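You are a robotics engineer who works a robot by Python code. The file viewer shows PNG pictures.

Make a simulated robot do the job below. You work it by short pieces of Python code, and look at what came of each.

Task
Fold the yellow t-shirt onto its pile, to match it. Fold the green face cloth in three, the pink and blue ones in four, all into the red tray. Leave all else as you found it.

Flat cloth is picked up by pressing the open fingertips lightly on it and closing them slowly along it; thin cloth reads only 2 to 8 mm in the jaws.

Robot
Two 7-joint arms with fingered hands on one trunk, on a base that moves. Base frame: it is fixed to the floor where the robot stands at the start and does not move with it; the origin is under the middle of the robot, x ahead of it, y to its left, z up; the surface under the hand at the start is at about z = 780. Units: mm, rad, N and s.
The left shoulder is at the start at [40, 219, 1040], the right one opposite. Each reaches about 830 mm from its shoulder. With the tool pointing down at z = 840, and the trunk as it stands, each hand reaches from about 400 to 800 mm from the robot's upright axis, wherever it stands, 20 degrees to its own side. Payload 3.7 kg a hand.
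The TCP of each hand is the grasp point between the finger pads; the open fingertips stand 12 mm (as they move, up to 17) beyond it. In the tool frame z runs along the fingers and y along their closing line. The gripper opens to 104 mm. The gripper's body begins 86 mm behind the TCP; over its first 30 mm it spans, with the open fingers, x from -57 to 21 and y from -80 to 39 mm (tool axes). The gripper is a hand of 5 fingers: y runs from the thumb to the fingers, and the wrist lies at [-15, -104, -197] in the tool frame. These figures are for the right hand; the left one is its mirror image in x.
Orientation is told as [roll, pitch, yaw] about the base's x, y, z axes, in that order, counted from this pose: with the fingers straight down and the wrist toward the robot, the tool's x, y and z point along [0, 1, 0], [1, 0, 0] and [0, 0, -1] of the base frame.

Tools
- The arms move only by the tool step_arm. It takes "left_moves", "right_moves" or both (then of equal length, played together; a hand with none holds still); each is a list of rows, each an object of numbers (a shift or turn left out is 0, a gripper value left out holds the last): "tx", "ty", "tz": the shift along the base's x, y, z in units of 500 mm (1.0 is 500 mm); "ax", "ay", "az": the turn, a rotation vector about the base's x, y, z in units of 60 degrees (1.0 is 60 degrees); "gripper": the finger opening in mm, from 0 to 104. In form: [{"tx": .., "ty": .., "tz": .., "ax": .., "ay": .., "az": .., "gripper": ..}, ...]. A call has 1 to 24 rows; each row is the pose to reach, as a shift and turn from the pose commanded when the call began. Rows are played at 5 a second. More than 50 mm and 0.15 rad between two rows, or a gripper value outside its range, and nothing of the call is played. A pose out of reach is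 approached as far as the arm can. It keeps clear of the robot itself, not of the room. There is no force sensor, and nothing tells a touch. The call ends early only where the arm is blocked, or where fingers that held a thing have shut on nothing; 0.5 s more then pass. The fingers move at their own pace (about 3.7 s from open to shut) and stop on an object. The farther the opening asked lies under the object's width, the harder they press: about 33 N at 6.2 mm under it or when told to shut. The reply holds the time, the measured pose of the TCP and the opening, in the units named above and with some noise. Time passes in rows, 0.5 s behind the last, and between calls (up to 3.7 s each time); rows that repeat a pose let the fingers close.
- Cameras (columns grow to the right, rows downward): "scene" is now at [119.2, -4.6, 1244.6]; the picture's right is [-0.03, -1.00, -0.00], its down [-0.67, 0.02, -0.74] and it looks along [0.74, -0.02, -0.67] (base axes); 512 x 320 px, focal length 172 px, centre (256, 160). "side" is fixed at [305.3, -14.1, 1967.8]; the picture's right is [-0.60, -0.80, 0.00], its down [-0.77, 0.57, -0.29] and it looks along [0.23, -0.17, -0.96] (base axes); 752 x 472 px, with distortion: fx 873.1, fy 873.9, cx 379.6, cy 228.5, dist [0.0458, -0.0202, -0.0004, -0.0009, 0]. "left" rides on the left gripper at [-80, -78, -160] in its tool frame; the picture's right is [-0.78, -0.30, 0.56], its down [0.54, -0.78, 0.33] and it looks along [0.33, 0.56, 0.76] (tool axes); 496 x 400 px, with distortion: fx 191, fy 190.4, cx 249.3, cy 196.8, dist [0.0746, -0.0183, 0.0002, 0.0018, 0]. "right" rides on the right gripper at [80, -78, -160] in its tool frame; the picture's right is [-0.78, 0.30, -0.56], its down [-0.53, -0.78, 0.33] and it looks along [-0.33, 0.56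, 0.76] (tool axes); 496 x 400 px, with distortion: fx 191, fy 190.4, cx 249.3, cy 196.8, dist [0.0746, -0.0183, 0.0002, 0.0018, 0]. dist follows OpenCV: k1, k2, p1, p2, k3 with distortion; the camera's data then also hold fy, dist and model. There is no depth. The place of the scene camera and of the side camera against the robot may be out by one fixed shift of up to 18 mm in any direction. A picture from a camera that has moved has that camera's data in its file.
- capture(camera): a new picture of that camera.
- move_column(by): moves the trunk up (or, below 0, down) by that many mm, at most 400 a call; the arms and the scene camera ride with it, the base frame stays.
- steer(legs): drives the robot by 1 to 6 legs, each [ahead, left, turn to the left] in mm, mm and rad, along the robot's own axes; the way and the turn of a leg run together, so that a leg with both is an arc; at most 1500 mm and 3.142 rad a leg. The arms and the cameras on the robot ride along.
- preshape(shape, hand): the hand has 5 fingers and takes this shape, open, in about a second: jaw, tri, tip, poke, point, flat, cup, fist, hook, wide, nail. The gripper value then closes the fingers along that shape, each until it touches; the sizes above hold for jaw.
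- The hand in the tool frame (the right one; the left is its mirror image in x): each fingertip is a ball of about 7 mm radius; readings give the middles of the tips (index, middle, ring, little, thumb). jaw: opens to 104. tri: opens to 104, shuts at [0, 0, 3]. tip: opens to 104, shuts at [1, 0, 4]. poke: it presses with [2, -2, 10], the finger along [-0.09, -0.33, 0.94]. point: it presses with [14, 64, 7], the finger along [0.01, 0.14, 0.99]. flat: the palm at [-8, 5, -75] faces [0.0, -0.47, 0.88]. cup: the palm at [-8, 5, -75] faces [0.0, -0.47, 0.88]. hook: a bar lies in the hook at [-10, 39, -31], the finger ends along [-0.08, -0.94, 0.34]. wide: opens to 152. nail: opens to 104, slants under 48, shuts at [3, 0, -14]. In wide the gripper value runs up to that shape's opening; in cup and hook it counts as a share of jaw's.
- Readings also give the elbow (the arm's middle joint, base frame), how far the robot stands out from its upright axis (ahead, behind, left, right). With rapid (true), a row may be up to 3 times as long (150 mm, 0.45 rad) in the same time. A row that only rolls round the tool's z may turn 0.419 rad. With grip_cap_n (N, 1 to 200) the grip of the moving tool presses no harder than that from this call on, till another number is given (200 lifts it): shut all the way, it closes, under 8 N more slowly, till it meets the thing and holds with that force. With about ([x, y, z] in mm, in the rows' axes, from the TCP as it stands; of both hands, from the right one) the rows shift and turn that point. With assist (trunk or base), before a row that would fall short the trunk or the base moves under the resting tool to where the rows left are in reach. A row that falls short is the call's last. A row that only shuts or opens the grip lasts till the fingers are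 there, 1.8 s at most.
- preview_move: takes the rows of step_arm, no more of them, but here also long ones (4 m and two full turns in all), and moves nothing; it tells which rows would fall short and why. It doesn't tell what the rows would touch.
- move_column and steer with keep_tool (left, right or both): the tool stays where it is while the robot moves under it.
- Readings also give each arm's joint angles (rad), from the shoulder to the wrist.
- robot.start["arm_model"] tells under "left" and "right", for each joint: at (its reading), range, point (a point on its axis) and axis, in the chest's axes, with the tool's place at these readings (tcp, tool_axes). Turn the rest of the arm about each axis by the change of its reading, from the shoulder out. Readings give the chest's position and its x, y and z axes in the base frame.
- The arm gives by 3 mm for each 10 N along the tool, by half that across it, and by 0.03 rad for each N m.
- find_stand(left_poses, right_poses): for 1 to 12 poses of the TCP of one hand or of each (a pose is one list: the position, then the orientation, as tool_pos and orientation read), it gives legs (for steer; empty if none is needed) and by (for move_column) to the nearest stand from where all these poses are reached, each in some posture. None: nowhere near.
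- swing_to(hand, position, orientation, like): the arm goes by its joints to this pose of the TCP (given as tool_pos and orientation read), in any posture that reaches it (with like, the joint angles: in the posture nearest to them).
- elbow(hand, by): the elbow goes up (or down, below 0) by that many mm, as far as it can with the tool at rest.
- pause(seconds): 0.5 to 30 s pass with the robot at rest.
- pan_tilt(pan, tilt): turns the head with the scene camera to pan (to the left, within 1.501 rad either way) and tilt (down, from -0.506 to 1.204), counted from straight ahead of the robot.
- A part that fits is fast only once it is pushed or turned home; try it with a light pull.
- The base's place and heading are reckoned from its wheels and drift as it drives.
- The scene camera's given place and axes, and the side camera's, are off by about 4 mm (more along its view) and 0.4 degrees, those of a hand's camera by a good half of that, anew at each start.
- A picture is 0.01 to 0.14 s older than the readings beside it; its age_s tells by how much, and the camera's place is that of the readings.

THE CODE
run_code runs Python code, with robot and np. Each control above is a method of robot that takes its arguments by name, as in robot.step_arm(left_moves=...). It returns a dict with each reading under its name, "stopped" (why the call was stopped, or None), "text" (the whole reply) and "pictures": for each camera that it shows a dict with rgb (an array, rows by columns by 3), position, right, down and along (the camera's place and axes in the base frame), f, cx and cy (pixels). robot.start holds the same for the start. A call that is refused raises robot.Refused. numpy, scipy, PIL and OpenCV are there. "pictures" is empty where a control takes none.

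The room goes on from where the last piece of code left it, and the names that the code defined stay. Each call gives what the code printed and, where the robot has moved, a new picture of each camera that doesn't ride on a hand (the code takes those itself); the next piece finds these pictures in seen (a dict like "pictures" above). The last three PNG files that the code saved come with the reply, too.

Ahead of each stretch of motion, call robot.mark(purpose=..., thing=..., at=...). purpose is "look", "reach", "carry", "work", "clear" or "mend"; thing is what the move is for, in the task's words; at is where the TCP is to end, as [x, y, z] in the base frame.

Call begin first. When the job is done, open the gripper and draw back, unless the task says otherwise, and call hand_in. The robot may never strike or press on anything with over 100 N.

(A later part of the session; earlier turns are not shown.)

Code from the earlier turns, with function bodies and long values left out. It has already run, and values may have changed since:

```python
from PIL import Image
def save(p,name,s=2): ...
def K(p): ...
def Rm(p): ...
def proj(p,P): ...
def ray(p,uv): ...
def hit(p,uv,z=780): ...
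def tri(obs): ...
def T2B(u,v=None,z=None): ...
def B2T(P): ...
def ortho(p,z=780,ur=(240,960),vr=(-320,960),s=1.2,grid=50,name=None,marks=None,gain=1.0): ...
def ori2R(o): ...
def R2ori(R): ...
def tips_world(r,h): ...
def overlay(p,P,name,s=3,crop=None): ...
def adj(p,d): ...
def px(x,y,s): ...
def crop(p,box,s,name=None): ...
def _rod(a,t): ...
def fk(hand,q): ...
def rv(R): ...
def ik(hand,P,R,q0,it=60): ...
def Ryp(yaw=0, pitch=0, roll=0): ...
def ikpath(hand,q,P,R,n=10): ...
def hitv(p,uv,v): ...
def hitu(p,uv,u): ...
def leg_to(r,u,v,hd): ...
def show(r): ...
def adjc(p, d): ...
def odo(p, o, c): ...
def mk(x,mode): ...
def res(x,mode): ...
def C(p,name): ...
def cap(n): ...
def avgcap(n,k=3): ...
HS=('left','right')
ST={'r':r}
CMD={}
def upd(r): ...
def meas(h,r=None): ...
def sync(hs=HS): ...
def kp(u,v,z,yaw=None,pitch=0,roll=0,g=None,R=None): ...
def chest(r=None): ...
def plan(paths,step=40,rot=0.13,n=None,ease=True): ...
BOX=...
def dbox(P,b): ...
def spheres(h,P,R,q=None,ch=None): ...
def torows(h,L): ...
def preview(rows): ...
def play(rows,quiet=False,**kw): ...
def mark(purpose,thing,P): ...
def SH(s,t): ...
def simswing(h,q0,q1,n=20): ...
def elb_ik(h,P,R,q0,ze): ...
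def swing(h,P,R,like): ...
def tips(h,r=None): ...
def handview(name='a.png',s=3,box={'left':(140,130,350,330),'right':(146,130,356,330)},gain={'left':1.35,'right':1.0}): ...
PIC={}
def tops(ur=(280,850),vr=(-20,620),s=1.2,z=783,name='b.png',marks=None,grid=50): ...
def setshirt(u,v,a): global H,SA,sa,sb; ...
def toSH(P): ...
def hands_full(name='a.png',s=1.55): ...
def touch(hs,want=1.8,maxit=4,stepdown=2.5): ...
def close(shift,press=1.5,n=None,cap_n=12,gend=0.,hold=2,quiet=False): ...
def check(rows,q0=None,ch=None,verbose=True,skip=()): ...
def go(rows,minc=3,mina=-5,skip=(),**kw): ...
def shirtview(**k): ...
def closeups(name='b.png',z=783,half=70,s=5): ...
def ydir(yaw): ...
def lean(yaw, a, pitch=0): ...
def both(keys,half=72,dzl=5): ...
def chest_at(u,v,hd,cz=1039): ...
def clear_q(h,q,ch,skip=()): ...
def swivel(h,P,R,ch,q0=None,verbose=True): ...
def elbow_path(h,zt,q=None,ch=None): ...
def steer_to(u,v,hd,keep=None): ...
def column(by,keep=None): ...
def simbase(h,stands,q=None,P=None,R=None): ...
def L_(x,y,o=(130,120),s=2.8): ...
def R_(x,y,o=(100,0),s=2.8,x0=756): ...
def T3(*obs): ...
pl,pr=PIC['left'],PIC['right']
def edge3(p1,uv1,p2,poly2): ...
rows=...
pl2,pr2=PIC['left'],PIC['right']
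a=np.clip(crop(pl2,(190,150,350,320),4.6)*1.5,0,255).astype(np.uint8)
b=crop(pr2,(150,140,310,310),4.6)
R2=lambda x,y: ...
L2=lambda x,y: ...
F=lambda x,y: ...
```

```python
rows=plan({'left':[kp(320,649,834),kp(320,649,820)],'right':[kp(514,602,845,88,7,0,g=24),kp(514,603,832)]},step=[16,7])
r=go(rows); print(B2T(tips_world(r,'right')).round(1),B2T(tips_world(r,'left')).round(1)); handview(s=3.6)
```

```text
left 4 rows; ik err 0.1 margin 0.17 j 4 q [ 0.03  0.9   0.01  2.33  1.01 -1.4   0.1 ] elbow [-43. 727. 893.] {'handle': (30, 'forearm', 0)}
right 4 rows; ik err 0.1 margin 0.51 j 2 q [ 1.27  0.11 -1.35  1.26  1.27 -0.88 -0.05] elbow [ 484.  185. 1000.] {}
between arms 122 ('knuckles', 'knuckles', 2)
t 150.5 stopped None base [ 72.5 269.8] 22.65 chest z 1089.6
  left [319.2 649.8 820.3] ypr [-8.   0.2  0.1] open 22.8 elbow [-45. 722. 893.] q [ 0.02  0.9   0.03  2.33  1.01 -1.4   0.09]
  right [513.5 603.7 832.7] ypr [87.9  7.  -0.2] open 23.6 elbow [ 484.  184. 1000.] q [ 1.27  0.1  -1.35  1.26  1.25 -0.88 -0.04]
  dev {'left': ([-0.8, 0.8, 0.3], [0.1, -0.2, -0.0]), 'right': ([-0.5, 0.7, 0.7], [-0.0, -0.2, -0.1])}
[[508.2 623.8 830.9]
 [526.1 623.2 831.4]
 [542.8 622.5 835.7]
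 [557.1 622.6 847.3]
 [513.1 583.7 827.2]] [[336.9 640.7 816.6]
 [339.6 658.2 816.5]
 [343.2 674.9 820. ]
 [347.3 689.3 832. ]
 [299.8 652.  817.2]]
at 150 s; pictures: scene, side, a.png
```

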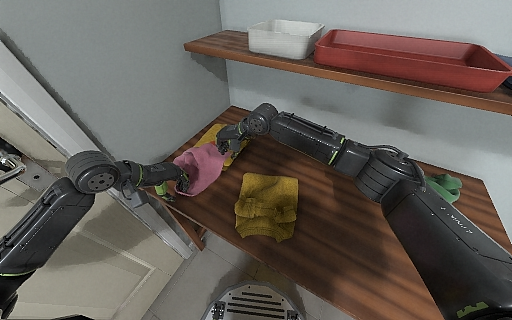

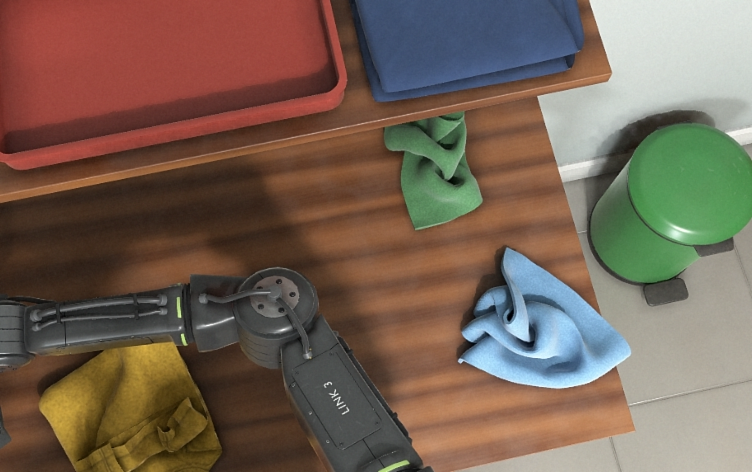

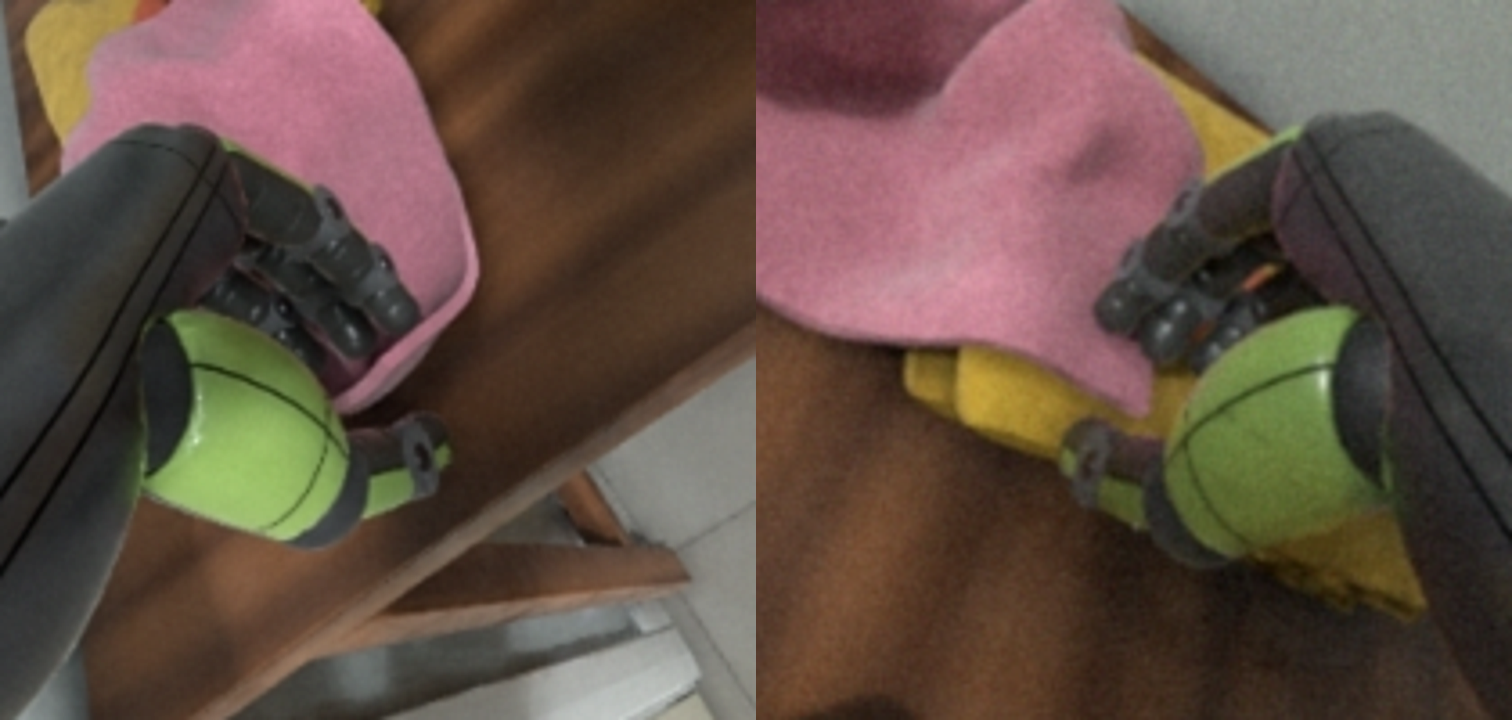

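```python
mark('work','pink face cloth',(514,612,832))
CMD['right']=(CMD['right'][0]+[0,0,-.5],*CMD['right'][1:])
r=close({'left':0,'right':9},press=None,n=6); handview(s=3.6)
```

```text
t 152.7 stopped None base [ 72.5 269.8] 22.65 chest z 1089.6
  left [319.1 649.6 820.1] ypr [-8.   0.2  0.1] open 8.0 elbow [-45. 722. 893.] q [ 0.01  0.9   0.03  2.33  1.01 -1.4   0.09]
  right [513.9 612.9 832.5] ypr [87.9  7.  -0.2] open 11.4 elbow [ 480.  193. 1001.] q [ 1.27  0.07 -1.35  1.22  1.26 -0.88 -0.06]
  dev {'left': ([-0.9, 0.6, 0.1], [0.1, -0.2, -0.0]), 'right': ([-0.4, 0.9, 1.0], [-0.0, -0.2, -0.1])}
left opening 8.0 [[-6.6, 10.7, 3.6], [11.2, 10.0, 2.1], [28.0, 5.5, 0.1], [42.8, 8.6, -11.0], [0.5, -4.1, -0.4]]
right opening 11.4 [[5.6, 10.2, 3.5], [-10.7, 9.6, 3.3], [-27.3, 8.6, -0.3], [-42.7, 11.7, -11.7], [-0.1, -4.7, -0.1]]
at 153 s; pictures: scene, side, a.png
```

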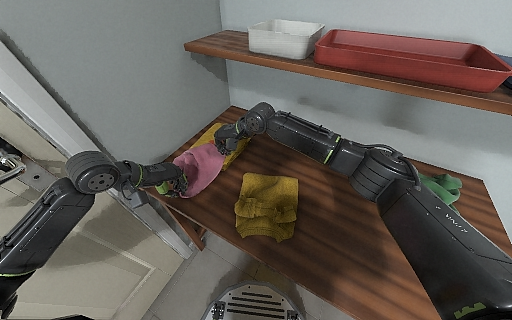

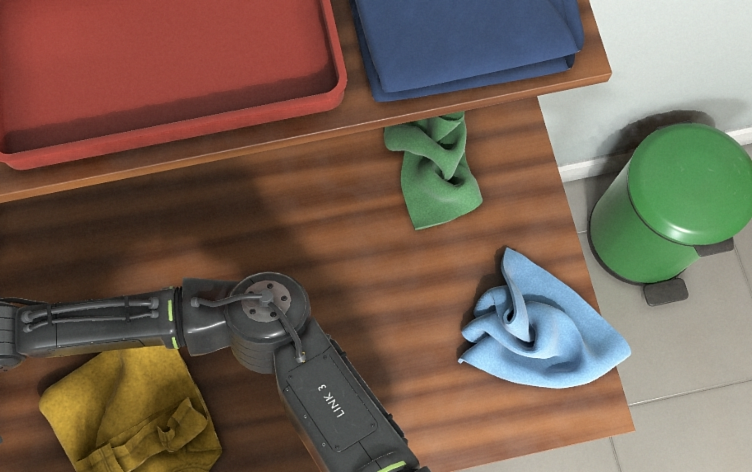

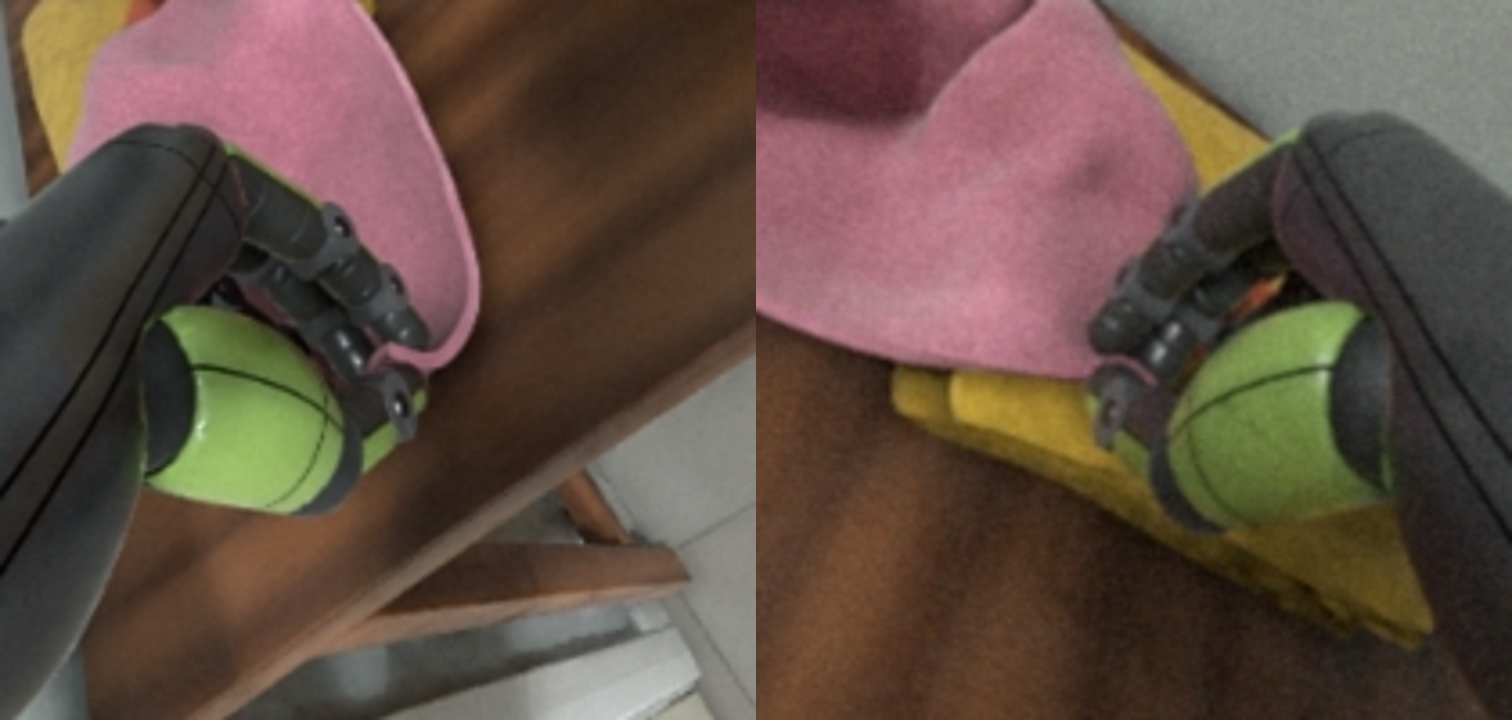

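```python
def RB(x,y,r=None):
    r=r or ST['r']; bx,by,h=r['robot x, y, heading']; return B2T([bx+x*np.cos(h)-y*np.sin(h),by+x*np.sin(h)+y*np.cos(h),0])[:2]
hd=22.65
mark('carry','pink face cloth',(340,140,800))
rows=plan({'left':[kp(325,642,860,-8,0,0),kp(370,610,960,-5,10,0),kp(*RB(480,117),1095,hd-20,28,0)],
           'right':[kp(512,606,872,86,7,0),kp(530,510,965,66,14,0),kp(*RB(480,-117),1090,hd+20,28,0)]},step=[14,30,35])
print([round(float(np.linalg.norm(a[0]-b[0]))) for a,b in zip(rows['left'],rows['right'])])
first={h:L[:3] for h,L in rows.items()}; rest={h:L[3:] for h,L in rows.items()}
c=check(rows); preview(rows)
if c['clear']>5:
    r=play(first); handview(s=3.6)
```

```text
[196, 193, 191, 188, 187, 186, 187, 189, 192, 196, 202, 210, 221, 234]
left 14 rows; ik err 0.0 margin 0.11 j 4 q [ 1.12  0.52 -0.45  2.25  0.75 -1.75  0.63] elbow [210. 725. 983.] {'leftwall': (27, 'elbow', 7), 'handle': (-1, 'elbow', 11), 'frame': (34, 'elbow', 12)}
right 14 rows; ik err 0.2 margin 0.26 j 4 q [ 1.53  0.88 -1.02  2.26  0.93 -1.35  0.98] elbow [ 485.  -52. 1093.] {}
between arms 113 ('knuckles', 'knuckles', 2)
PREVIEW: every row is in reach
at 153 s; pictures: scene, side
```

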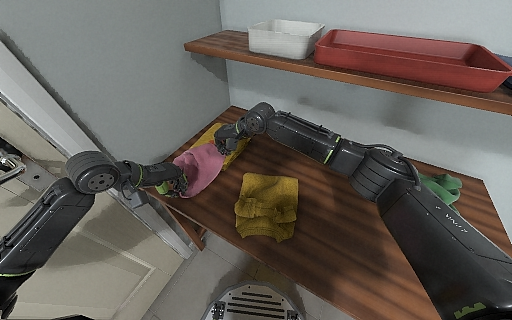

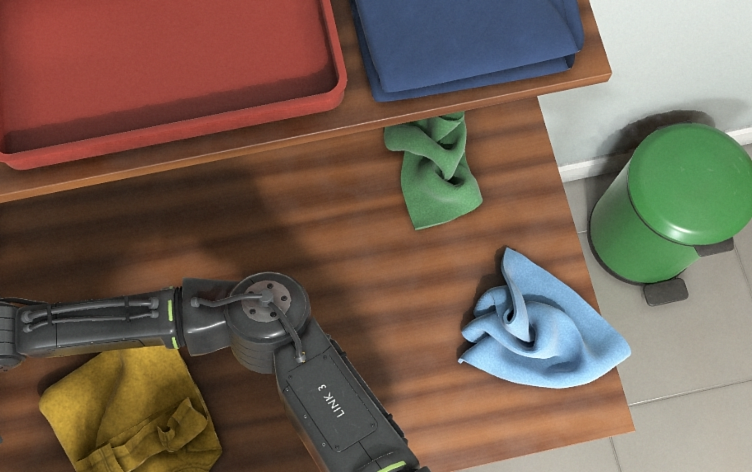

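```python
rows=plan({'left':[kp(330,638,860,-8,0,0),kp(395,570,965,5,8,0),kp(*RB(510,60),1095,hd-16,24,0)],
           'right':[kp(514,602,872,86,7,0),kp(545,460,970,62,16,0),kp(*RB(490,-172),1090,hd+22,30,0)]},step=[14,30,35])
print([round(float(np.linalg.norm(a[0]-b[0]))) for a,b in zip(rows['left'],rows['right'])])
first={h:L[:3] for h,L in rows.items()}; rest={h:L[3:] for h,L in rows.items()}
c=check(rows); preview(rows)
if c['clear']>8:
    r=play(first); handview(s=3.6)
```

```text
[196, 193, 188, 184, 182, 181, 181, 183, 186, 189, 193, 199, 208, 219, 233]
left 15 rows; ik err 0.0 margin 0.07 j 6 q [ 1.23  0.32 -0.61  2.06  0.58 -1.83  0.68] elbow [ 265.  681. 1003.] {'leftwall': (38, 'elbow', 5), 'handle': (29, 'forearm', 2)}
right 15 rows; ik err 0.2 margin 0.28 j 4 q [ 1.45  1.09 -0.97  2.23  1.03 -1.13  0.81] elbow [ 450. -109. 1084.] {'shelf': (23, 'knuckles', 13), 'tray': (27, 'knuckles', 14)}
between arms 87 ('cam', 'cam', 8)
PREVIEW: every row is in reach
t 153.8 stopped None base [ 72.5 269.8] 22.65 chest z 1089.6
  left [328.6 639.6 858.3] ypr [-7.9  0.1  0.2] open 7.6 elbow [-14. 737. 903.] q [ 0.2   0.91 -0.03  2.36  1.06 -1.52  0.18]
  right [514.2 602.8 871.3] ypr [86.   6.8 -0.1] open 8.7 elbow [ 489.  183. 1019.] q [ 1.33  0.11 -1.32  1.3   1.24 -0.95  0.04]
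  dev {'left': ([-1.0, 1.1, -0.3], [0.2, -0.1, 0.1]), 'right': ([0.2, 0.3, 0.7], [-0.2, -0.1, -0.1])}
at 154 s; pictures: scene, side, a.png
```

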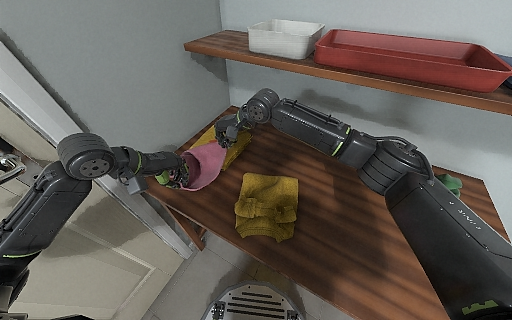

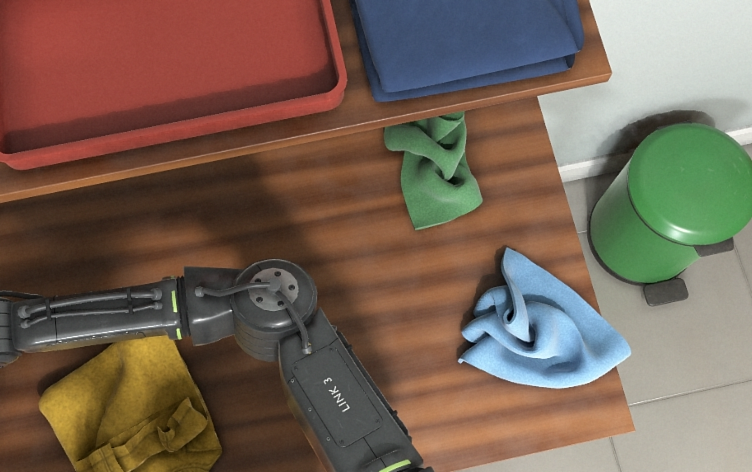

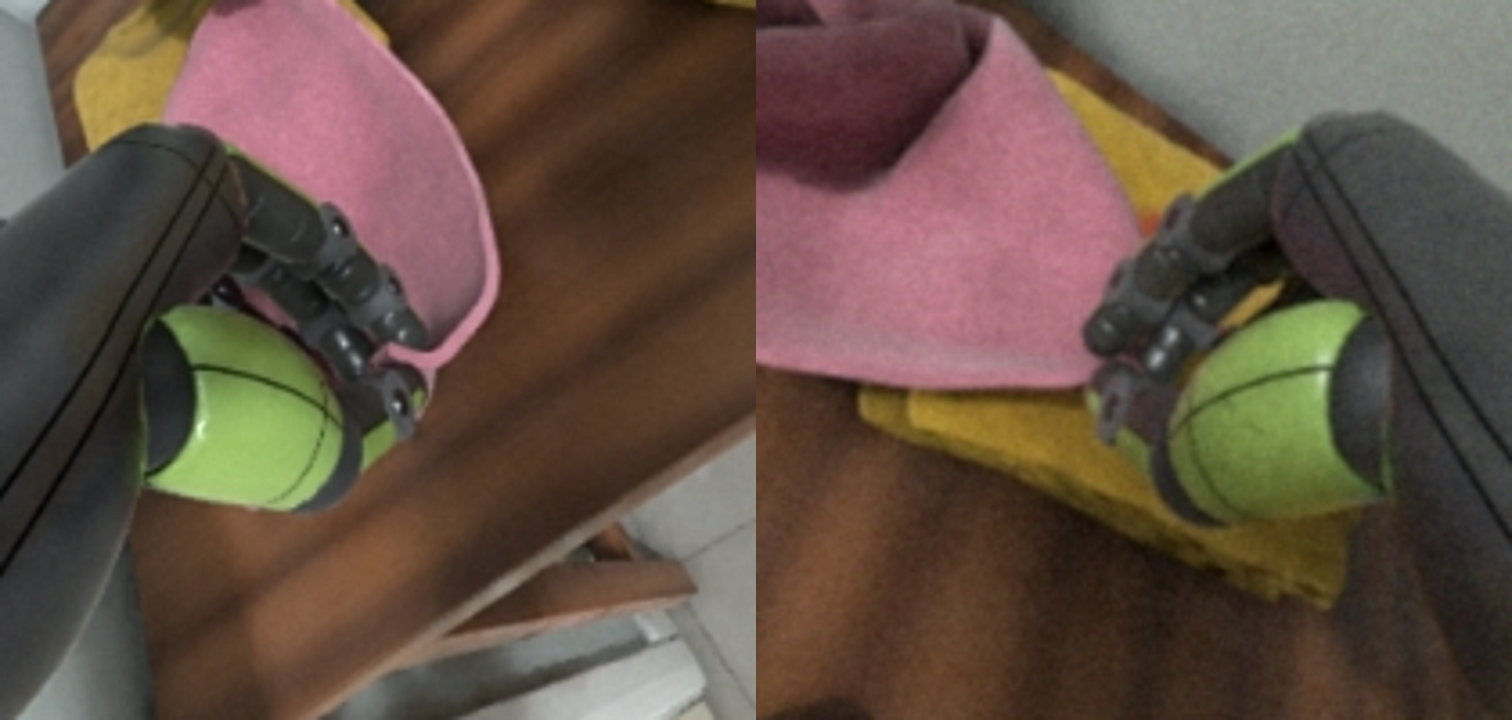

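```python
import inspect
mark('carry','pink face cloth',(555,410,1092))
r=play(rest)
hands_full()
```

```text
t 157.8 stopped None base [ 72.5 269.8] 22.65 chest z 1090.2
  left [ 518.9  521.5 1095.2] ypr [ 6.8 23.9  0. ] open 7.2 elbow [ 248.  707. 1033.] q [ 1.32  0.44 -0.73  2.08  0.7  -1.75  0.81]
  right [ 591.1  299.1 1090.2] ypr [44.7 29.7  0.1] open 8.4 elbow [ 454. -108. 1084.] q [ 1.46  1.08 -0.96  2.23  1.04 -1.15  0.81]
  dev {'left': ([-1.1, -0.1, 0.2], [-0.0, 0.1, 0.1]), 'right': ([0.2, -0.7, 0.2], [-0.2, 0.3, 0.1])}
at 158 s; pictures: scene, side, a.png
```

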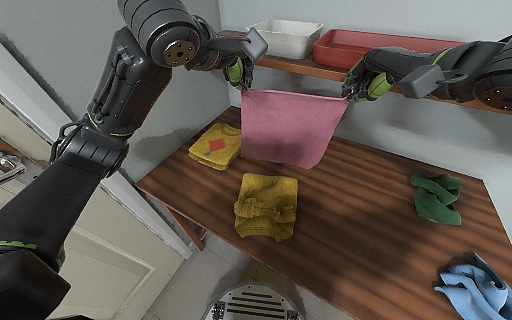

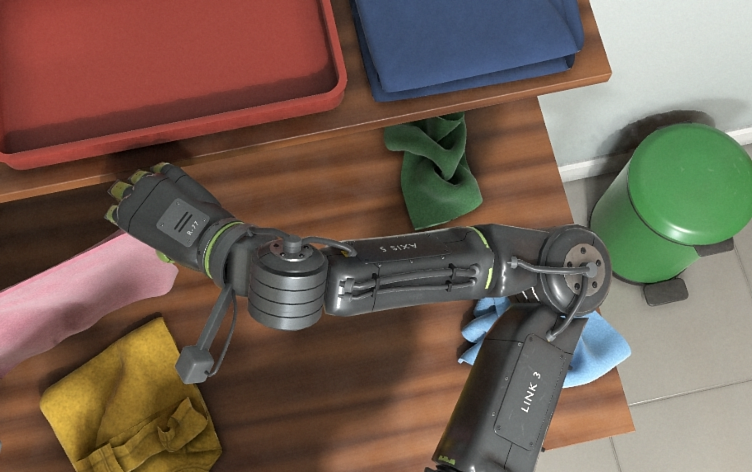

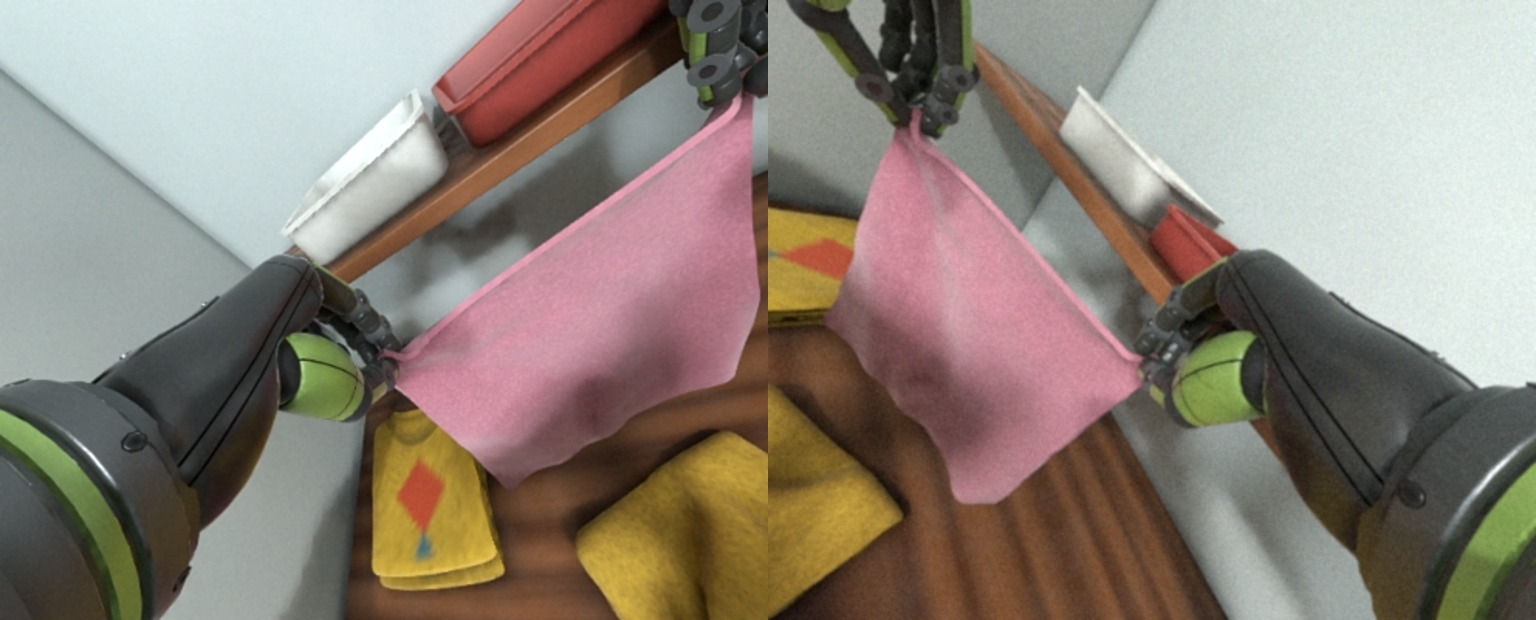

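```python
ps=avgcap('scene',3); pl=avgcap('left',2); pr=avgcap('right',2)
crop(ps,(220,60,380,190),8,'a.png')
crop(pl,(230,40,496,340),3.5,'b.png')
crop(pr,(0,50,280,350),3.5,'c.png')
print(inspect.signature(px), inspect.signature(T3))
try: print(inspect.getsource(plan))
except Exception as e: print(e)
```

```text
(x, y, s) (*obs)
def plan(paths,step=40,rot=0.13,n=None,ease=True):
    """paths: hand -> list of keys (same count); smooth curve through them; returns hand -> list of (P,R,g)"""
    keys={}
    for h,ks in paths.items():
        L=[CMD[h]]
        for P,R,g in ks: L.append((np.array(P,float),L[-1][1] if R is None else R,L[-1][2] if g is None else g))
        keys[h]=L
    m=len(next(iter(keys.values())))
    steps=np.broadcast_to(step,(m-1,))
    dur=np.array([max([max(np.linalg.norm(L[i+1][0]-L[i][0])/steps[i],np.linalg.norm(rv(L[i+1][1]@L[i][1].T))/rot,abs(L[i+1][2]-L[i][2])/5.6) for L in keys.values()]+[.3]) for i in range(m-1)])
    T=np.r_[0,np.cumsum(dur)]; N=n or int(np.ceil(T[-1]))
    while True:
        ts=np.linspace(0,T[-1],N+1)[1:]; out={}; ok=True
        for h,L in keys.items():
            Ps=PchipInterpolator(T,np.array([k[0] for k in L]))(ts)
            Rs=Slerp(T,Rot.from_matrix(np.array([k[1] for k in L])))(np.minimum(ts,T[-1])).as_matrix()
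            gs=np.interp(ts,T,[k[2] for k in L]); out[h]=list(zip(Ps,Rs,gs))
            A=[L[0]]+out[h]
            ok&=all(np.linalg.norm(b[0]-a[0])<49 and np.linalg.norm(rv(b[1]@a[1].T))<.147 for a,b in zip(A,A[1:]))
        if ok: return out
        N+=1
at 162 s; pictures: a.png, b.png, c.png
```

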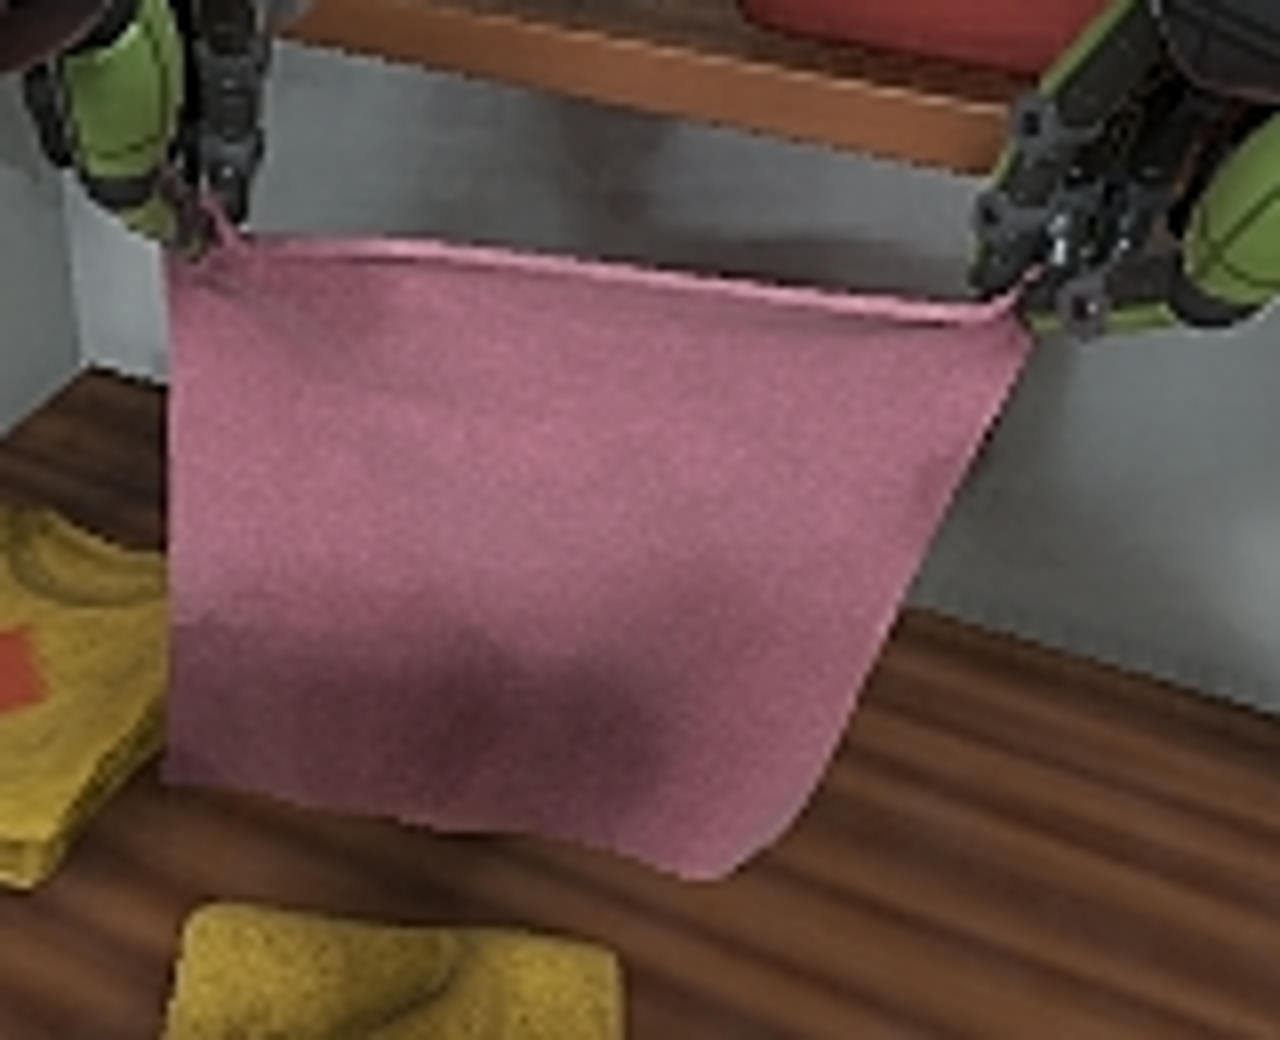

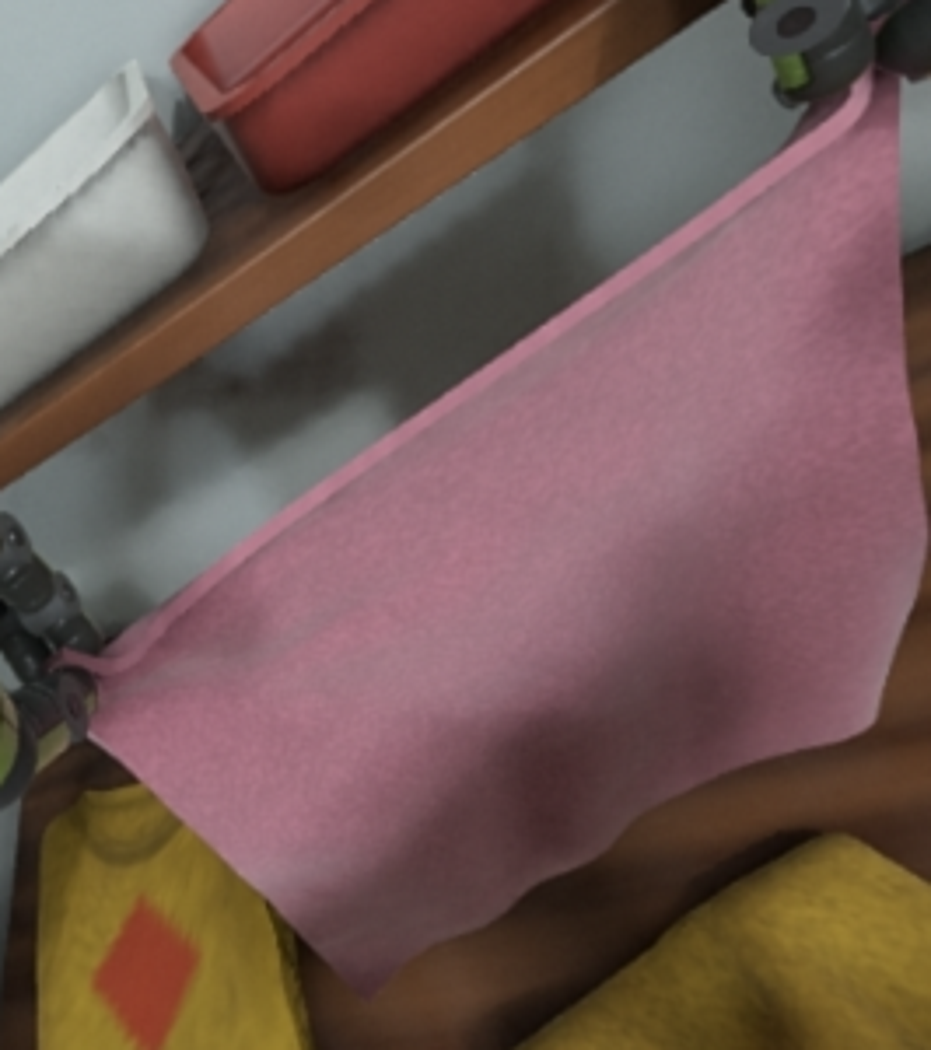

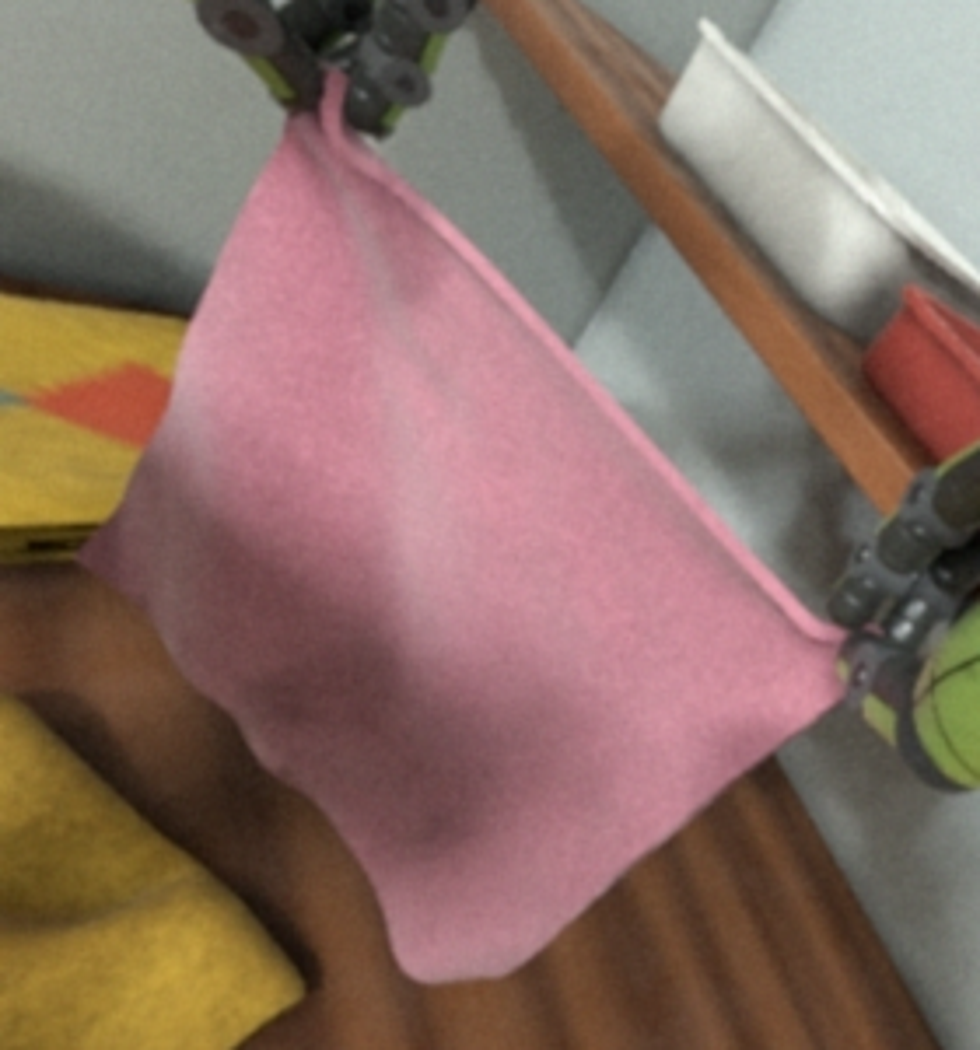

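```python
def cp(o,x,y,s): return (o[0]+(x+.5)/s-.5,o[1]+(y+.5)/s-.5)
print('BL',T3((ps,cp((220,60),168,782,8)),(pl,cp((230,40),372,998,3.5)),(pr,cp((0,50),80,558,3.5))))
print('BR',T3((ps,cp((220,60),695,880,8)),(pl,cp((230,40),870,728,3.5)),(pr,cp((0,50),412,975,3.5))))
print('BR2',T3((ps,cp((220,60),800,810,8)),(pl,cp((230,40),925,540,3.5))))
crop(ps,(280,135,340,185),18,'a.png')
crop(pr,(80,260,210,345),8,'b.png')
```

```text
BL (array([510.4, 542.2, 852. ]), [1.6, 2.3, 1.3])
BR (array([578.4, 330.2, 836.5]), [2.9, 2.0, 1.9])
BR2 (array([601.2, 297.9, 887.9]), [14.4, 14.4])
at 162 s; pictures: a.png, b.png
```

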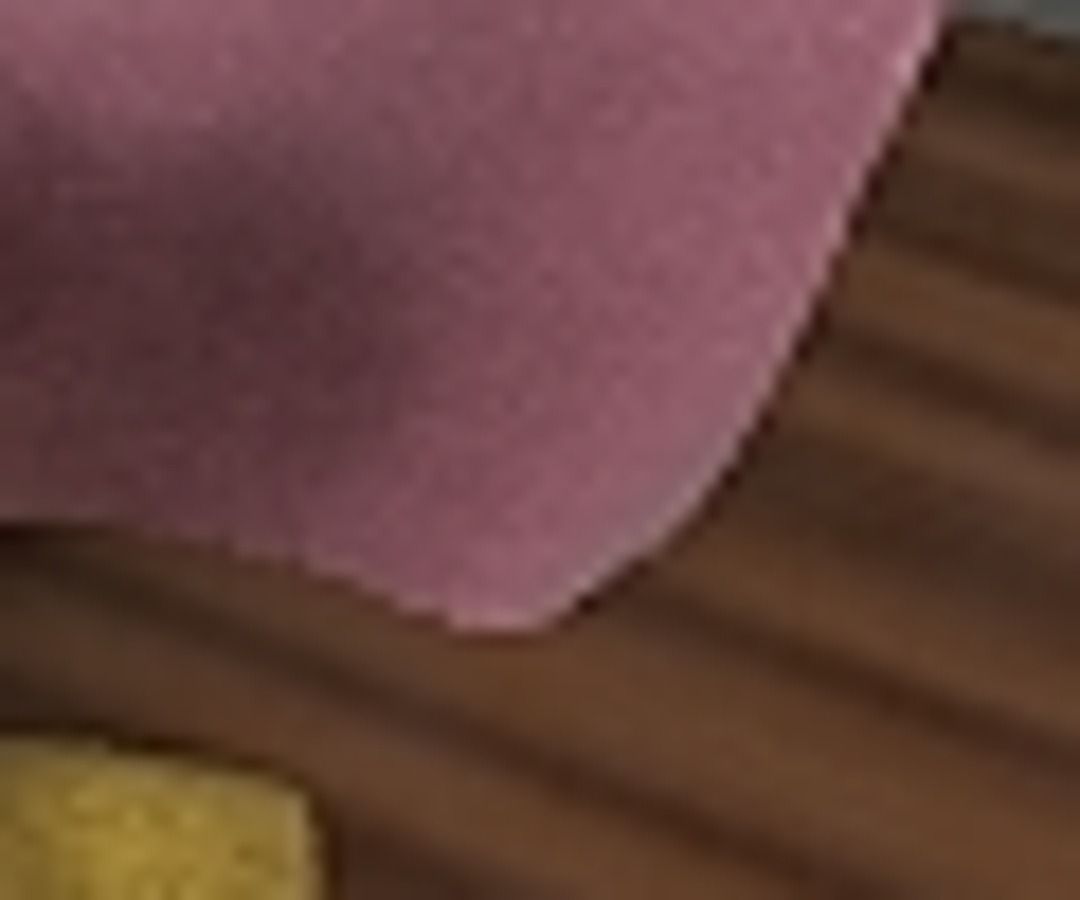

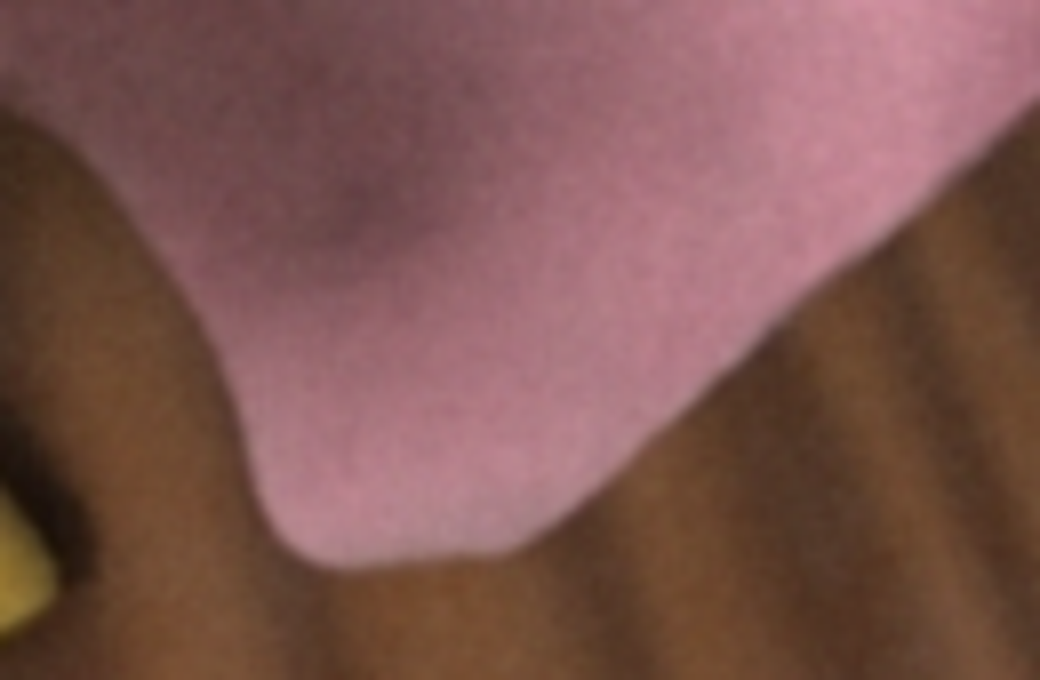

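```python
pd=avgcap('side',3)
print(proj(pd,T2B((578,330,836))), proj(pd,T2B((620,320,850))))
crop(pd,(0,130,260,390),4,'a.png')
```

```text
[[172.   295.67]] [[172.56 260.9 ]]
at 162 s; pictures: a.png
```

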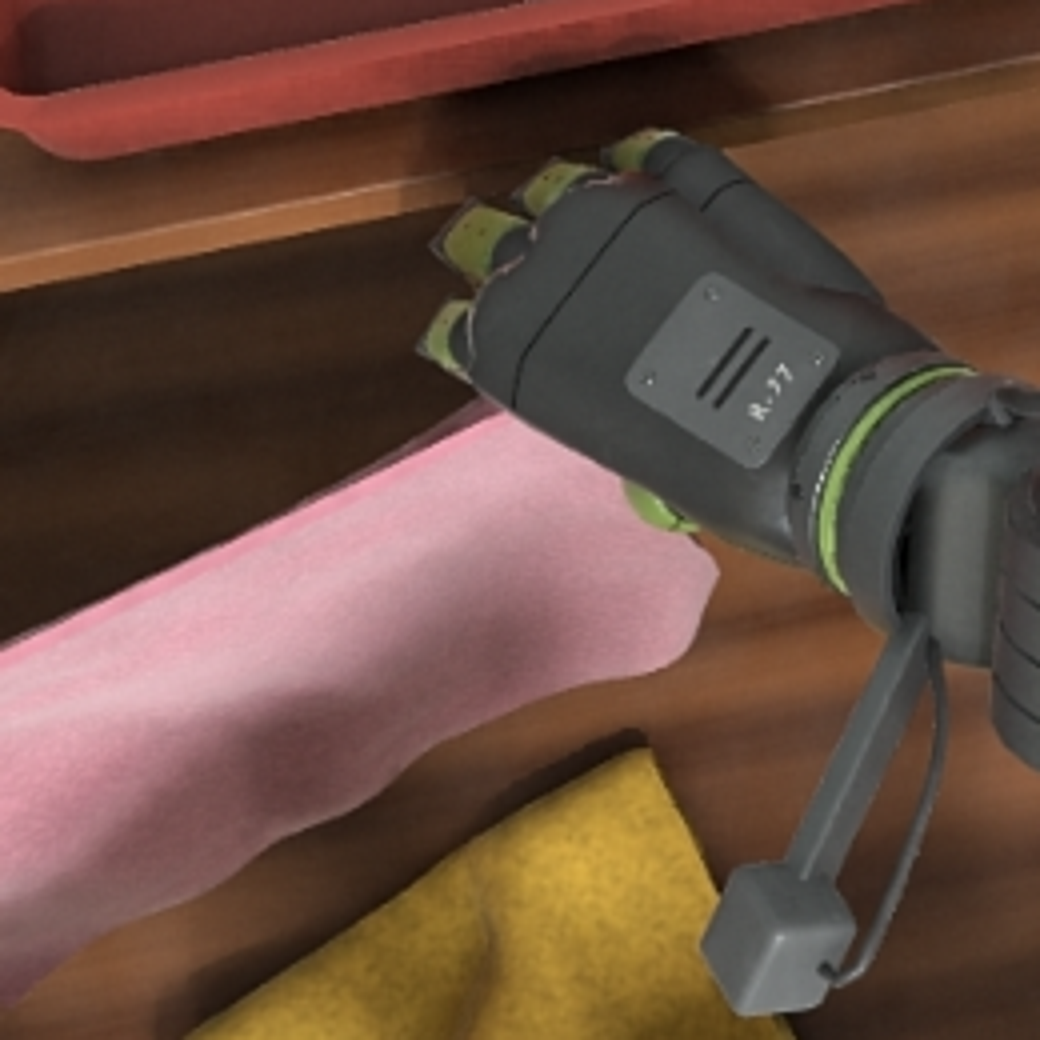

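```python
def setcloth(u,v,phi):
    global CF
    CF=(np.array([u,v],float),phi)
def CP(s,t):
    c,phi=CF; a=np.radians(phi); return c+s*np.array([np.cos(a),np.sin(a)])+t*np.array([-np.sin(a),np.cos(a)])
def toCP(P):
    c,phi=CF; a=np.radians(phi); d=np.array(P[:2])-c; return np.array([d@[np.cos(a),np.sin(a)],d@[-np.sin(a),np.cos(a)]])
def carried(st):
    """hand poses after the base has gone to st=(u,v,hd)"""
    c0,R0_=chest(); c1,R1=chest_at(*st,c0[2]); out={}
    for h in HS:
        P,R,g=CMD[h]; out[h]=(c1+R1@R0_.T@(P-c0),R1@R0_.T@R,g)
    return out,(c1,R1)
def trial(st,paths,**kw):
    sv=dict(CMD); cm,ch=carried(st); CMD.update(cm)
    try:
        rows=plan(paths,**kw); c=check(rows,ch=ch)
    finally: CMD.update(sv)
    return rows,c
def pair(s,z,pitch,half=117,yl=-11,yr=22,dz=(0,-5),t0=0,g=None,roll=0):
    phi=CF[1]
    return {'left':kp(*CP(s,t0+half),z+dz[0],phi+yl,pitch,-roll,g=g),'right':kp(*CP(s,t0-half),z+dz[1],phi+yr,pitch,roll,g=g)}
def seq(*ps_): return {h:[p[h] for p in ps_] for h in ps_[0]}
for phi,C,st in [(55,(490,145),(40,-20,22.6)),(55,(490,145),(20,30,18)),(50,(490,145),(0,60,15))]:
    setcloth(*C,phi); print(phi,st,{h:v[0].round() for h,v in carried(st)[0].items()})
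    trial(st,seq(pair(-90,1050,25),pair(-20,1000,20),pair(110,895,15),pair(20,860,25),pair(-60,800,35)))
ortho(pd,790,(280,720),(-270,400),1.6,name='b.png')
```

```text
55 (40, -20, 22.6) {'left': array([ 484.,  237., 1096.]), 'right': array([ 555.,   15., 1091.])}
left 25 rows; ik err 15.9 margin 0.05 j 6 q [ 1.76 -0.32 -2.4   2.12  0.96 -1.94  2.95] elbow [ 309.  207. 1132.] {}
right 25 rows; ik err 0.2 margin 0.28 j 4 q [ 0.53  1.01 -0.86  1.8   2.02 -0.36 -1.05] elbow [ 357. -407.  942.] {'shelf': (-40, 'wrist', 14), 'tray': (12, 'wrist', 16), 'bluepile': (-12, 'wrist', 14), 'table': (36, 'knuckles', 24)}
between arms 88 ('cam', 'cam', 16)
55 (20, 30, 18) {'left': array([ 483.,  250., 1096.]), 'right': array([ 536.,   23., 1091.])}
left 25 rows; ik err 23.3 margin 0.05 j 7 q [ 1.77 -0.33 -2.35  2.06  1.04 -1.91  2.95] elbow [ 305.  232. 1136.] {}
right 25 rows; ik err 0.1 margin 0.31 j 4 q [ 0.53  0.96 -0.78  1.67  2.14 -0.56 -1.21] elbow [ 310. -369.  931.] {'shelf': (-41, 'wrist', 15), 'tray': (12, 'wrist', 16), 'bluepile': (-12, 'wrist', 15), 'table': (36, 'knuckles', 24)}
between arms 88 ('cam', 'cam', 16)
50 (0, 60, 15) {'left': array([ 474.,  256., 1096.]), 'right': array([ 515.,   26., 1091.])}
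left 24 rows; ik err 23.3 margin 0.04 j 6 q [ 1.7  -0.24 -2.31  2.05  0.88 -1.97  2.83] elbow [ 300.  276. 1116.] {}
right 24 rows; ik err 0.1 margin 0.31 j 4 q [ 0.53  0.96 -0.77  1.65  2.14 -0.55 -1.2 ] elbow [ 269. -355.  932.] {'shelf': (-30, 'wrist', 14), 'tray': (24, 'wrist', 15), 'bluepile': (-2, 'wrist', 14), 'table': (36, 'knuckles', 23)}
between arms 88 ('cam', 'cam', 16)
at 162 s; pictures: b.png
```

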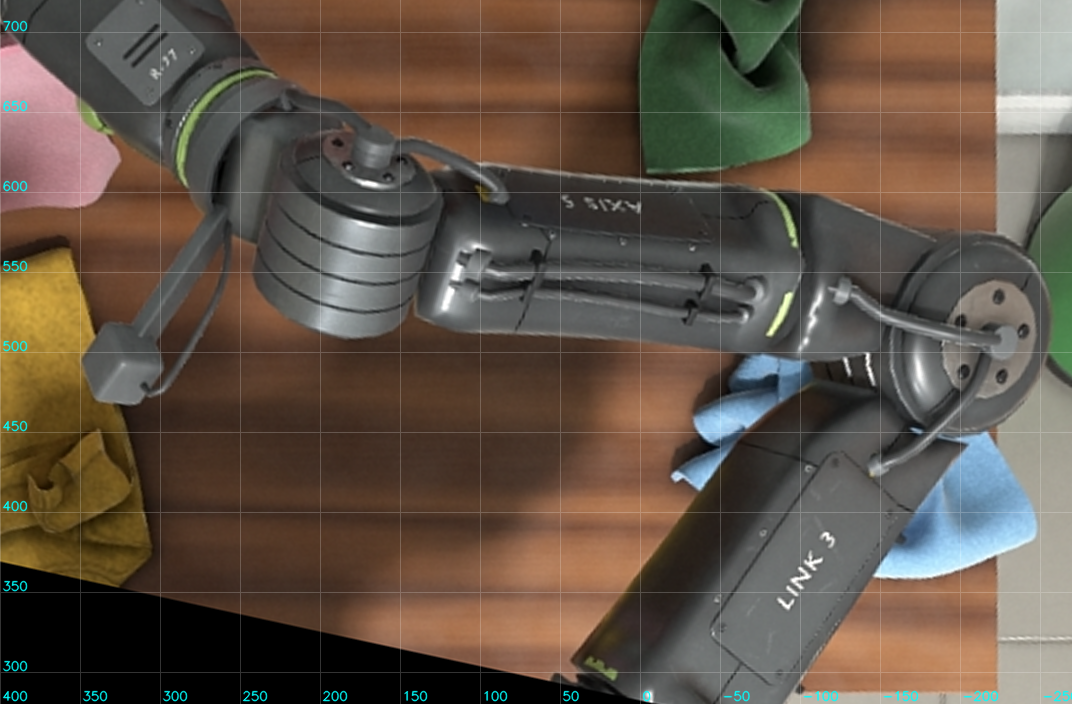

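```python
print('ear side end',T3((pd,cp((0,130),718,570,4)),(pr,cp((0,50),505,975,3.5))),'bottom end',T3((pd,cp((0,130),672,662,4)),(pr,cp((0,50),412,972,3.5))))
setcloth(0,142,0)
def lay(): return seq(pair(275,1062,18,yl=-16,yr=24),pair(268,985,14,yl=-18,yr=24),pair(335,945,16,yl=-16,yr=22),pair(440,875,15,yl=-14,yr=20),pair(570,838,10,yl=-12,yr=18))
for st in [(-130,140,0),(-150,140,0),(-110,140,0)]:
    print(st,{h:v[0].round() for h,v in carried(st)[0].items()})
    L=lay(); B=seq(pair(480,880,15,yl=-12,yr=18),pair(360,800,35,yl=-12,yr=18))
    trial(st,{h:L[h]+B[h] for h in L})
print(leg_to(ST['r'],-130,140,0))
```

```text
ear side end (array([604.1, 311.7, 845.7]), [2.9, 2.9]) bottom end (array([584.1, 335.6, 820.8]), [2.8, 2.8])
(-130, 140, 0) {'left': array([ 379.,  206., 1096.]), 'right': array([ 359.,  -26., 1091.])}
left 23 rows; ik err 15.0 margin 0.03 j 6 q [ 0.19  0.59 -0.66  2.16 -0.23 -0.91  0.85] elbow [-21. 527. 828.] {}
right 23 rows; ik err 4.2 margin 0.04 j 4 q [ 0.69  0.9  -1.28  2.14 -0.32 -0.88  1.4 ] elbow [  51. -314.  931.] {'table': (36, 'knuckles', 22)}
between arms 74 ('cam', 'cam', 15)
(-150, 140, 0) {'left': array([ 359.,  206., 1096.]), 'right': array([ 339.,  -26., 1091.])}
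left 22 rows; ik err 0.2 margin 0.08 j 4 q [ 0.36  0.68 -0.82  2.1  -0.24 -0.92  1.02] elbow [ -5. 547. 855.] {}
right 22 rows; ik err 0.1 margin 0.1 j 4 q [ 0.71  0.87 -1.25  2.07 -0.28 -0.84  1.38] elbow [  39. -308.  929.] {'table': (36, 'knuckles', 21)}
between arms 74 ('cam', 'cam', 14)
(-110, 140, 0) {'left': array([ 399.,  206., 1096.]), 'right': array([ 379.,  -26., 1091.])}
left 24 rows; ik err 19.5 margin 0.03 j 6 q [ 0.16  0.63 -0.69  2.22 -0.28 -0.93  0.89] elbow [-12. 535. 831.] {}
right 24 rows; ik err 17.8 margin 0.04 j 4 q [ 0.67  0.92 -1.3   2.2  -0.36 -0.92  1.43] elbow [  64. -320.  932.] {'table': (36, 'knuckles', 23)}
between arms 75 ('cam', 'cam', 16)
[-225.47947066164787, -88.08818739213174, -0.3953323129985824]
at 162 s; pictures: none, as the robot has not moved
```

```python
mark('carry','pink face cloth',(349,90,1093))
steer_to(-150,140,0)
ps=avgcap('scene',2); pd=avgcap('side',2)
hands_full()
```

```text
t 164.0 stopped None base [-146.1  141.7] -0.21 chest z 1090.1
  left [ 363.6  204.3 1095.7] ypr [-16.   23.9   0. ] open 7.2 elbow [ 186.  482. 1033.] q [ 1.32  0.44 -0.73  2.08  0.7  -1.75  0.81]
  right [ 343.9  -28.6 1090.4] ypr [22.  30.1 -0.1] open 8.4 elbow [  60. -351. 1083.] q [ 1.45  1.08 -0.96  2.24  1.03 -1.15  0.81]
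Traceback (most recent call last):
  File "code88", line 3, in <module>
    ps=avgcap('scene',2); pd=avgcap('side',2)
  File "code13", line 7, in avgcap
    ps=[cap(n) for _ in range(k)]; p=dict(ps[-1]); p['rgb']=np.mean([q['rgb'] for q in ps],0).astype(np.uint8); return p
        ~~~^^^
  File "code13", line 5, in cap
    def cap(n): return C(robot.capture(camera=n)['pictures'][n],n)
                       ~^^^^^^^^^^^^^^^^^^^^^^^^^^^^^^^^^^^^^^^^^^
TypeError: 'tuple' object is not callable
at 164 s; pictures: scene, side
```

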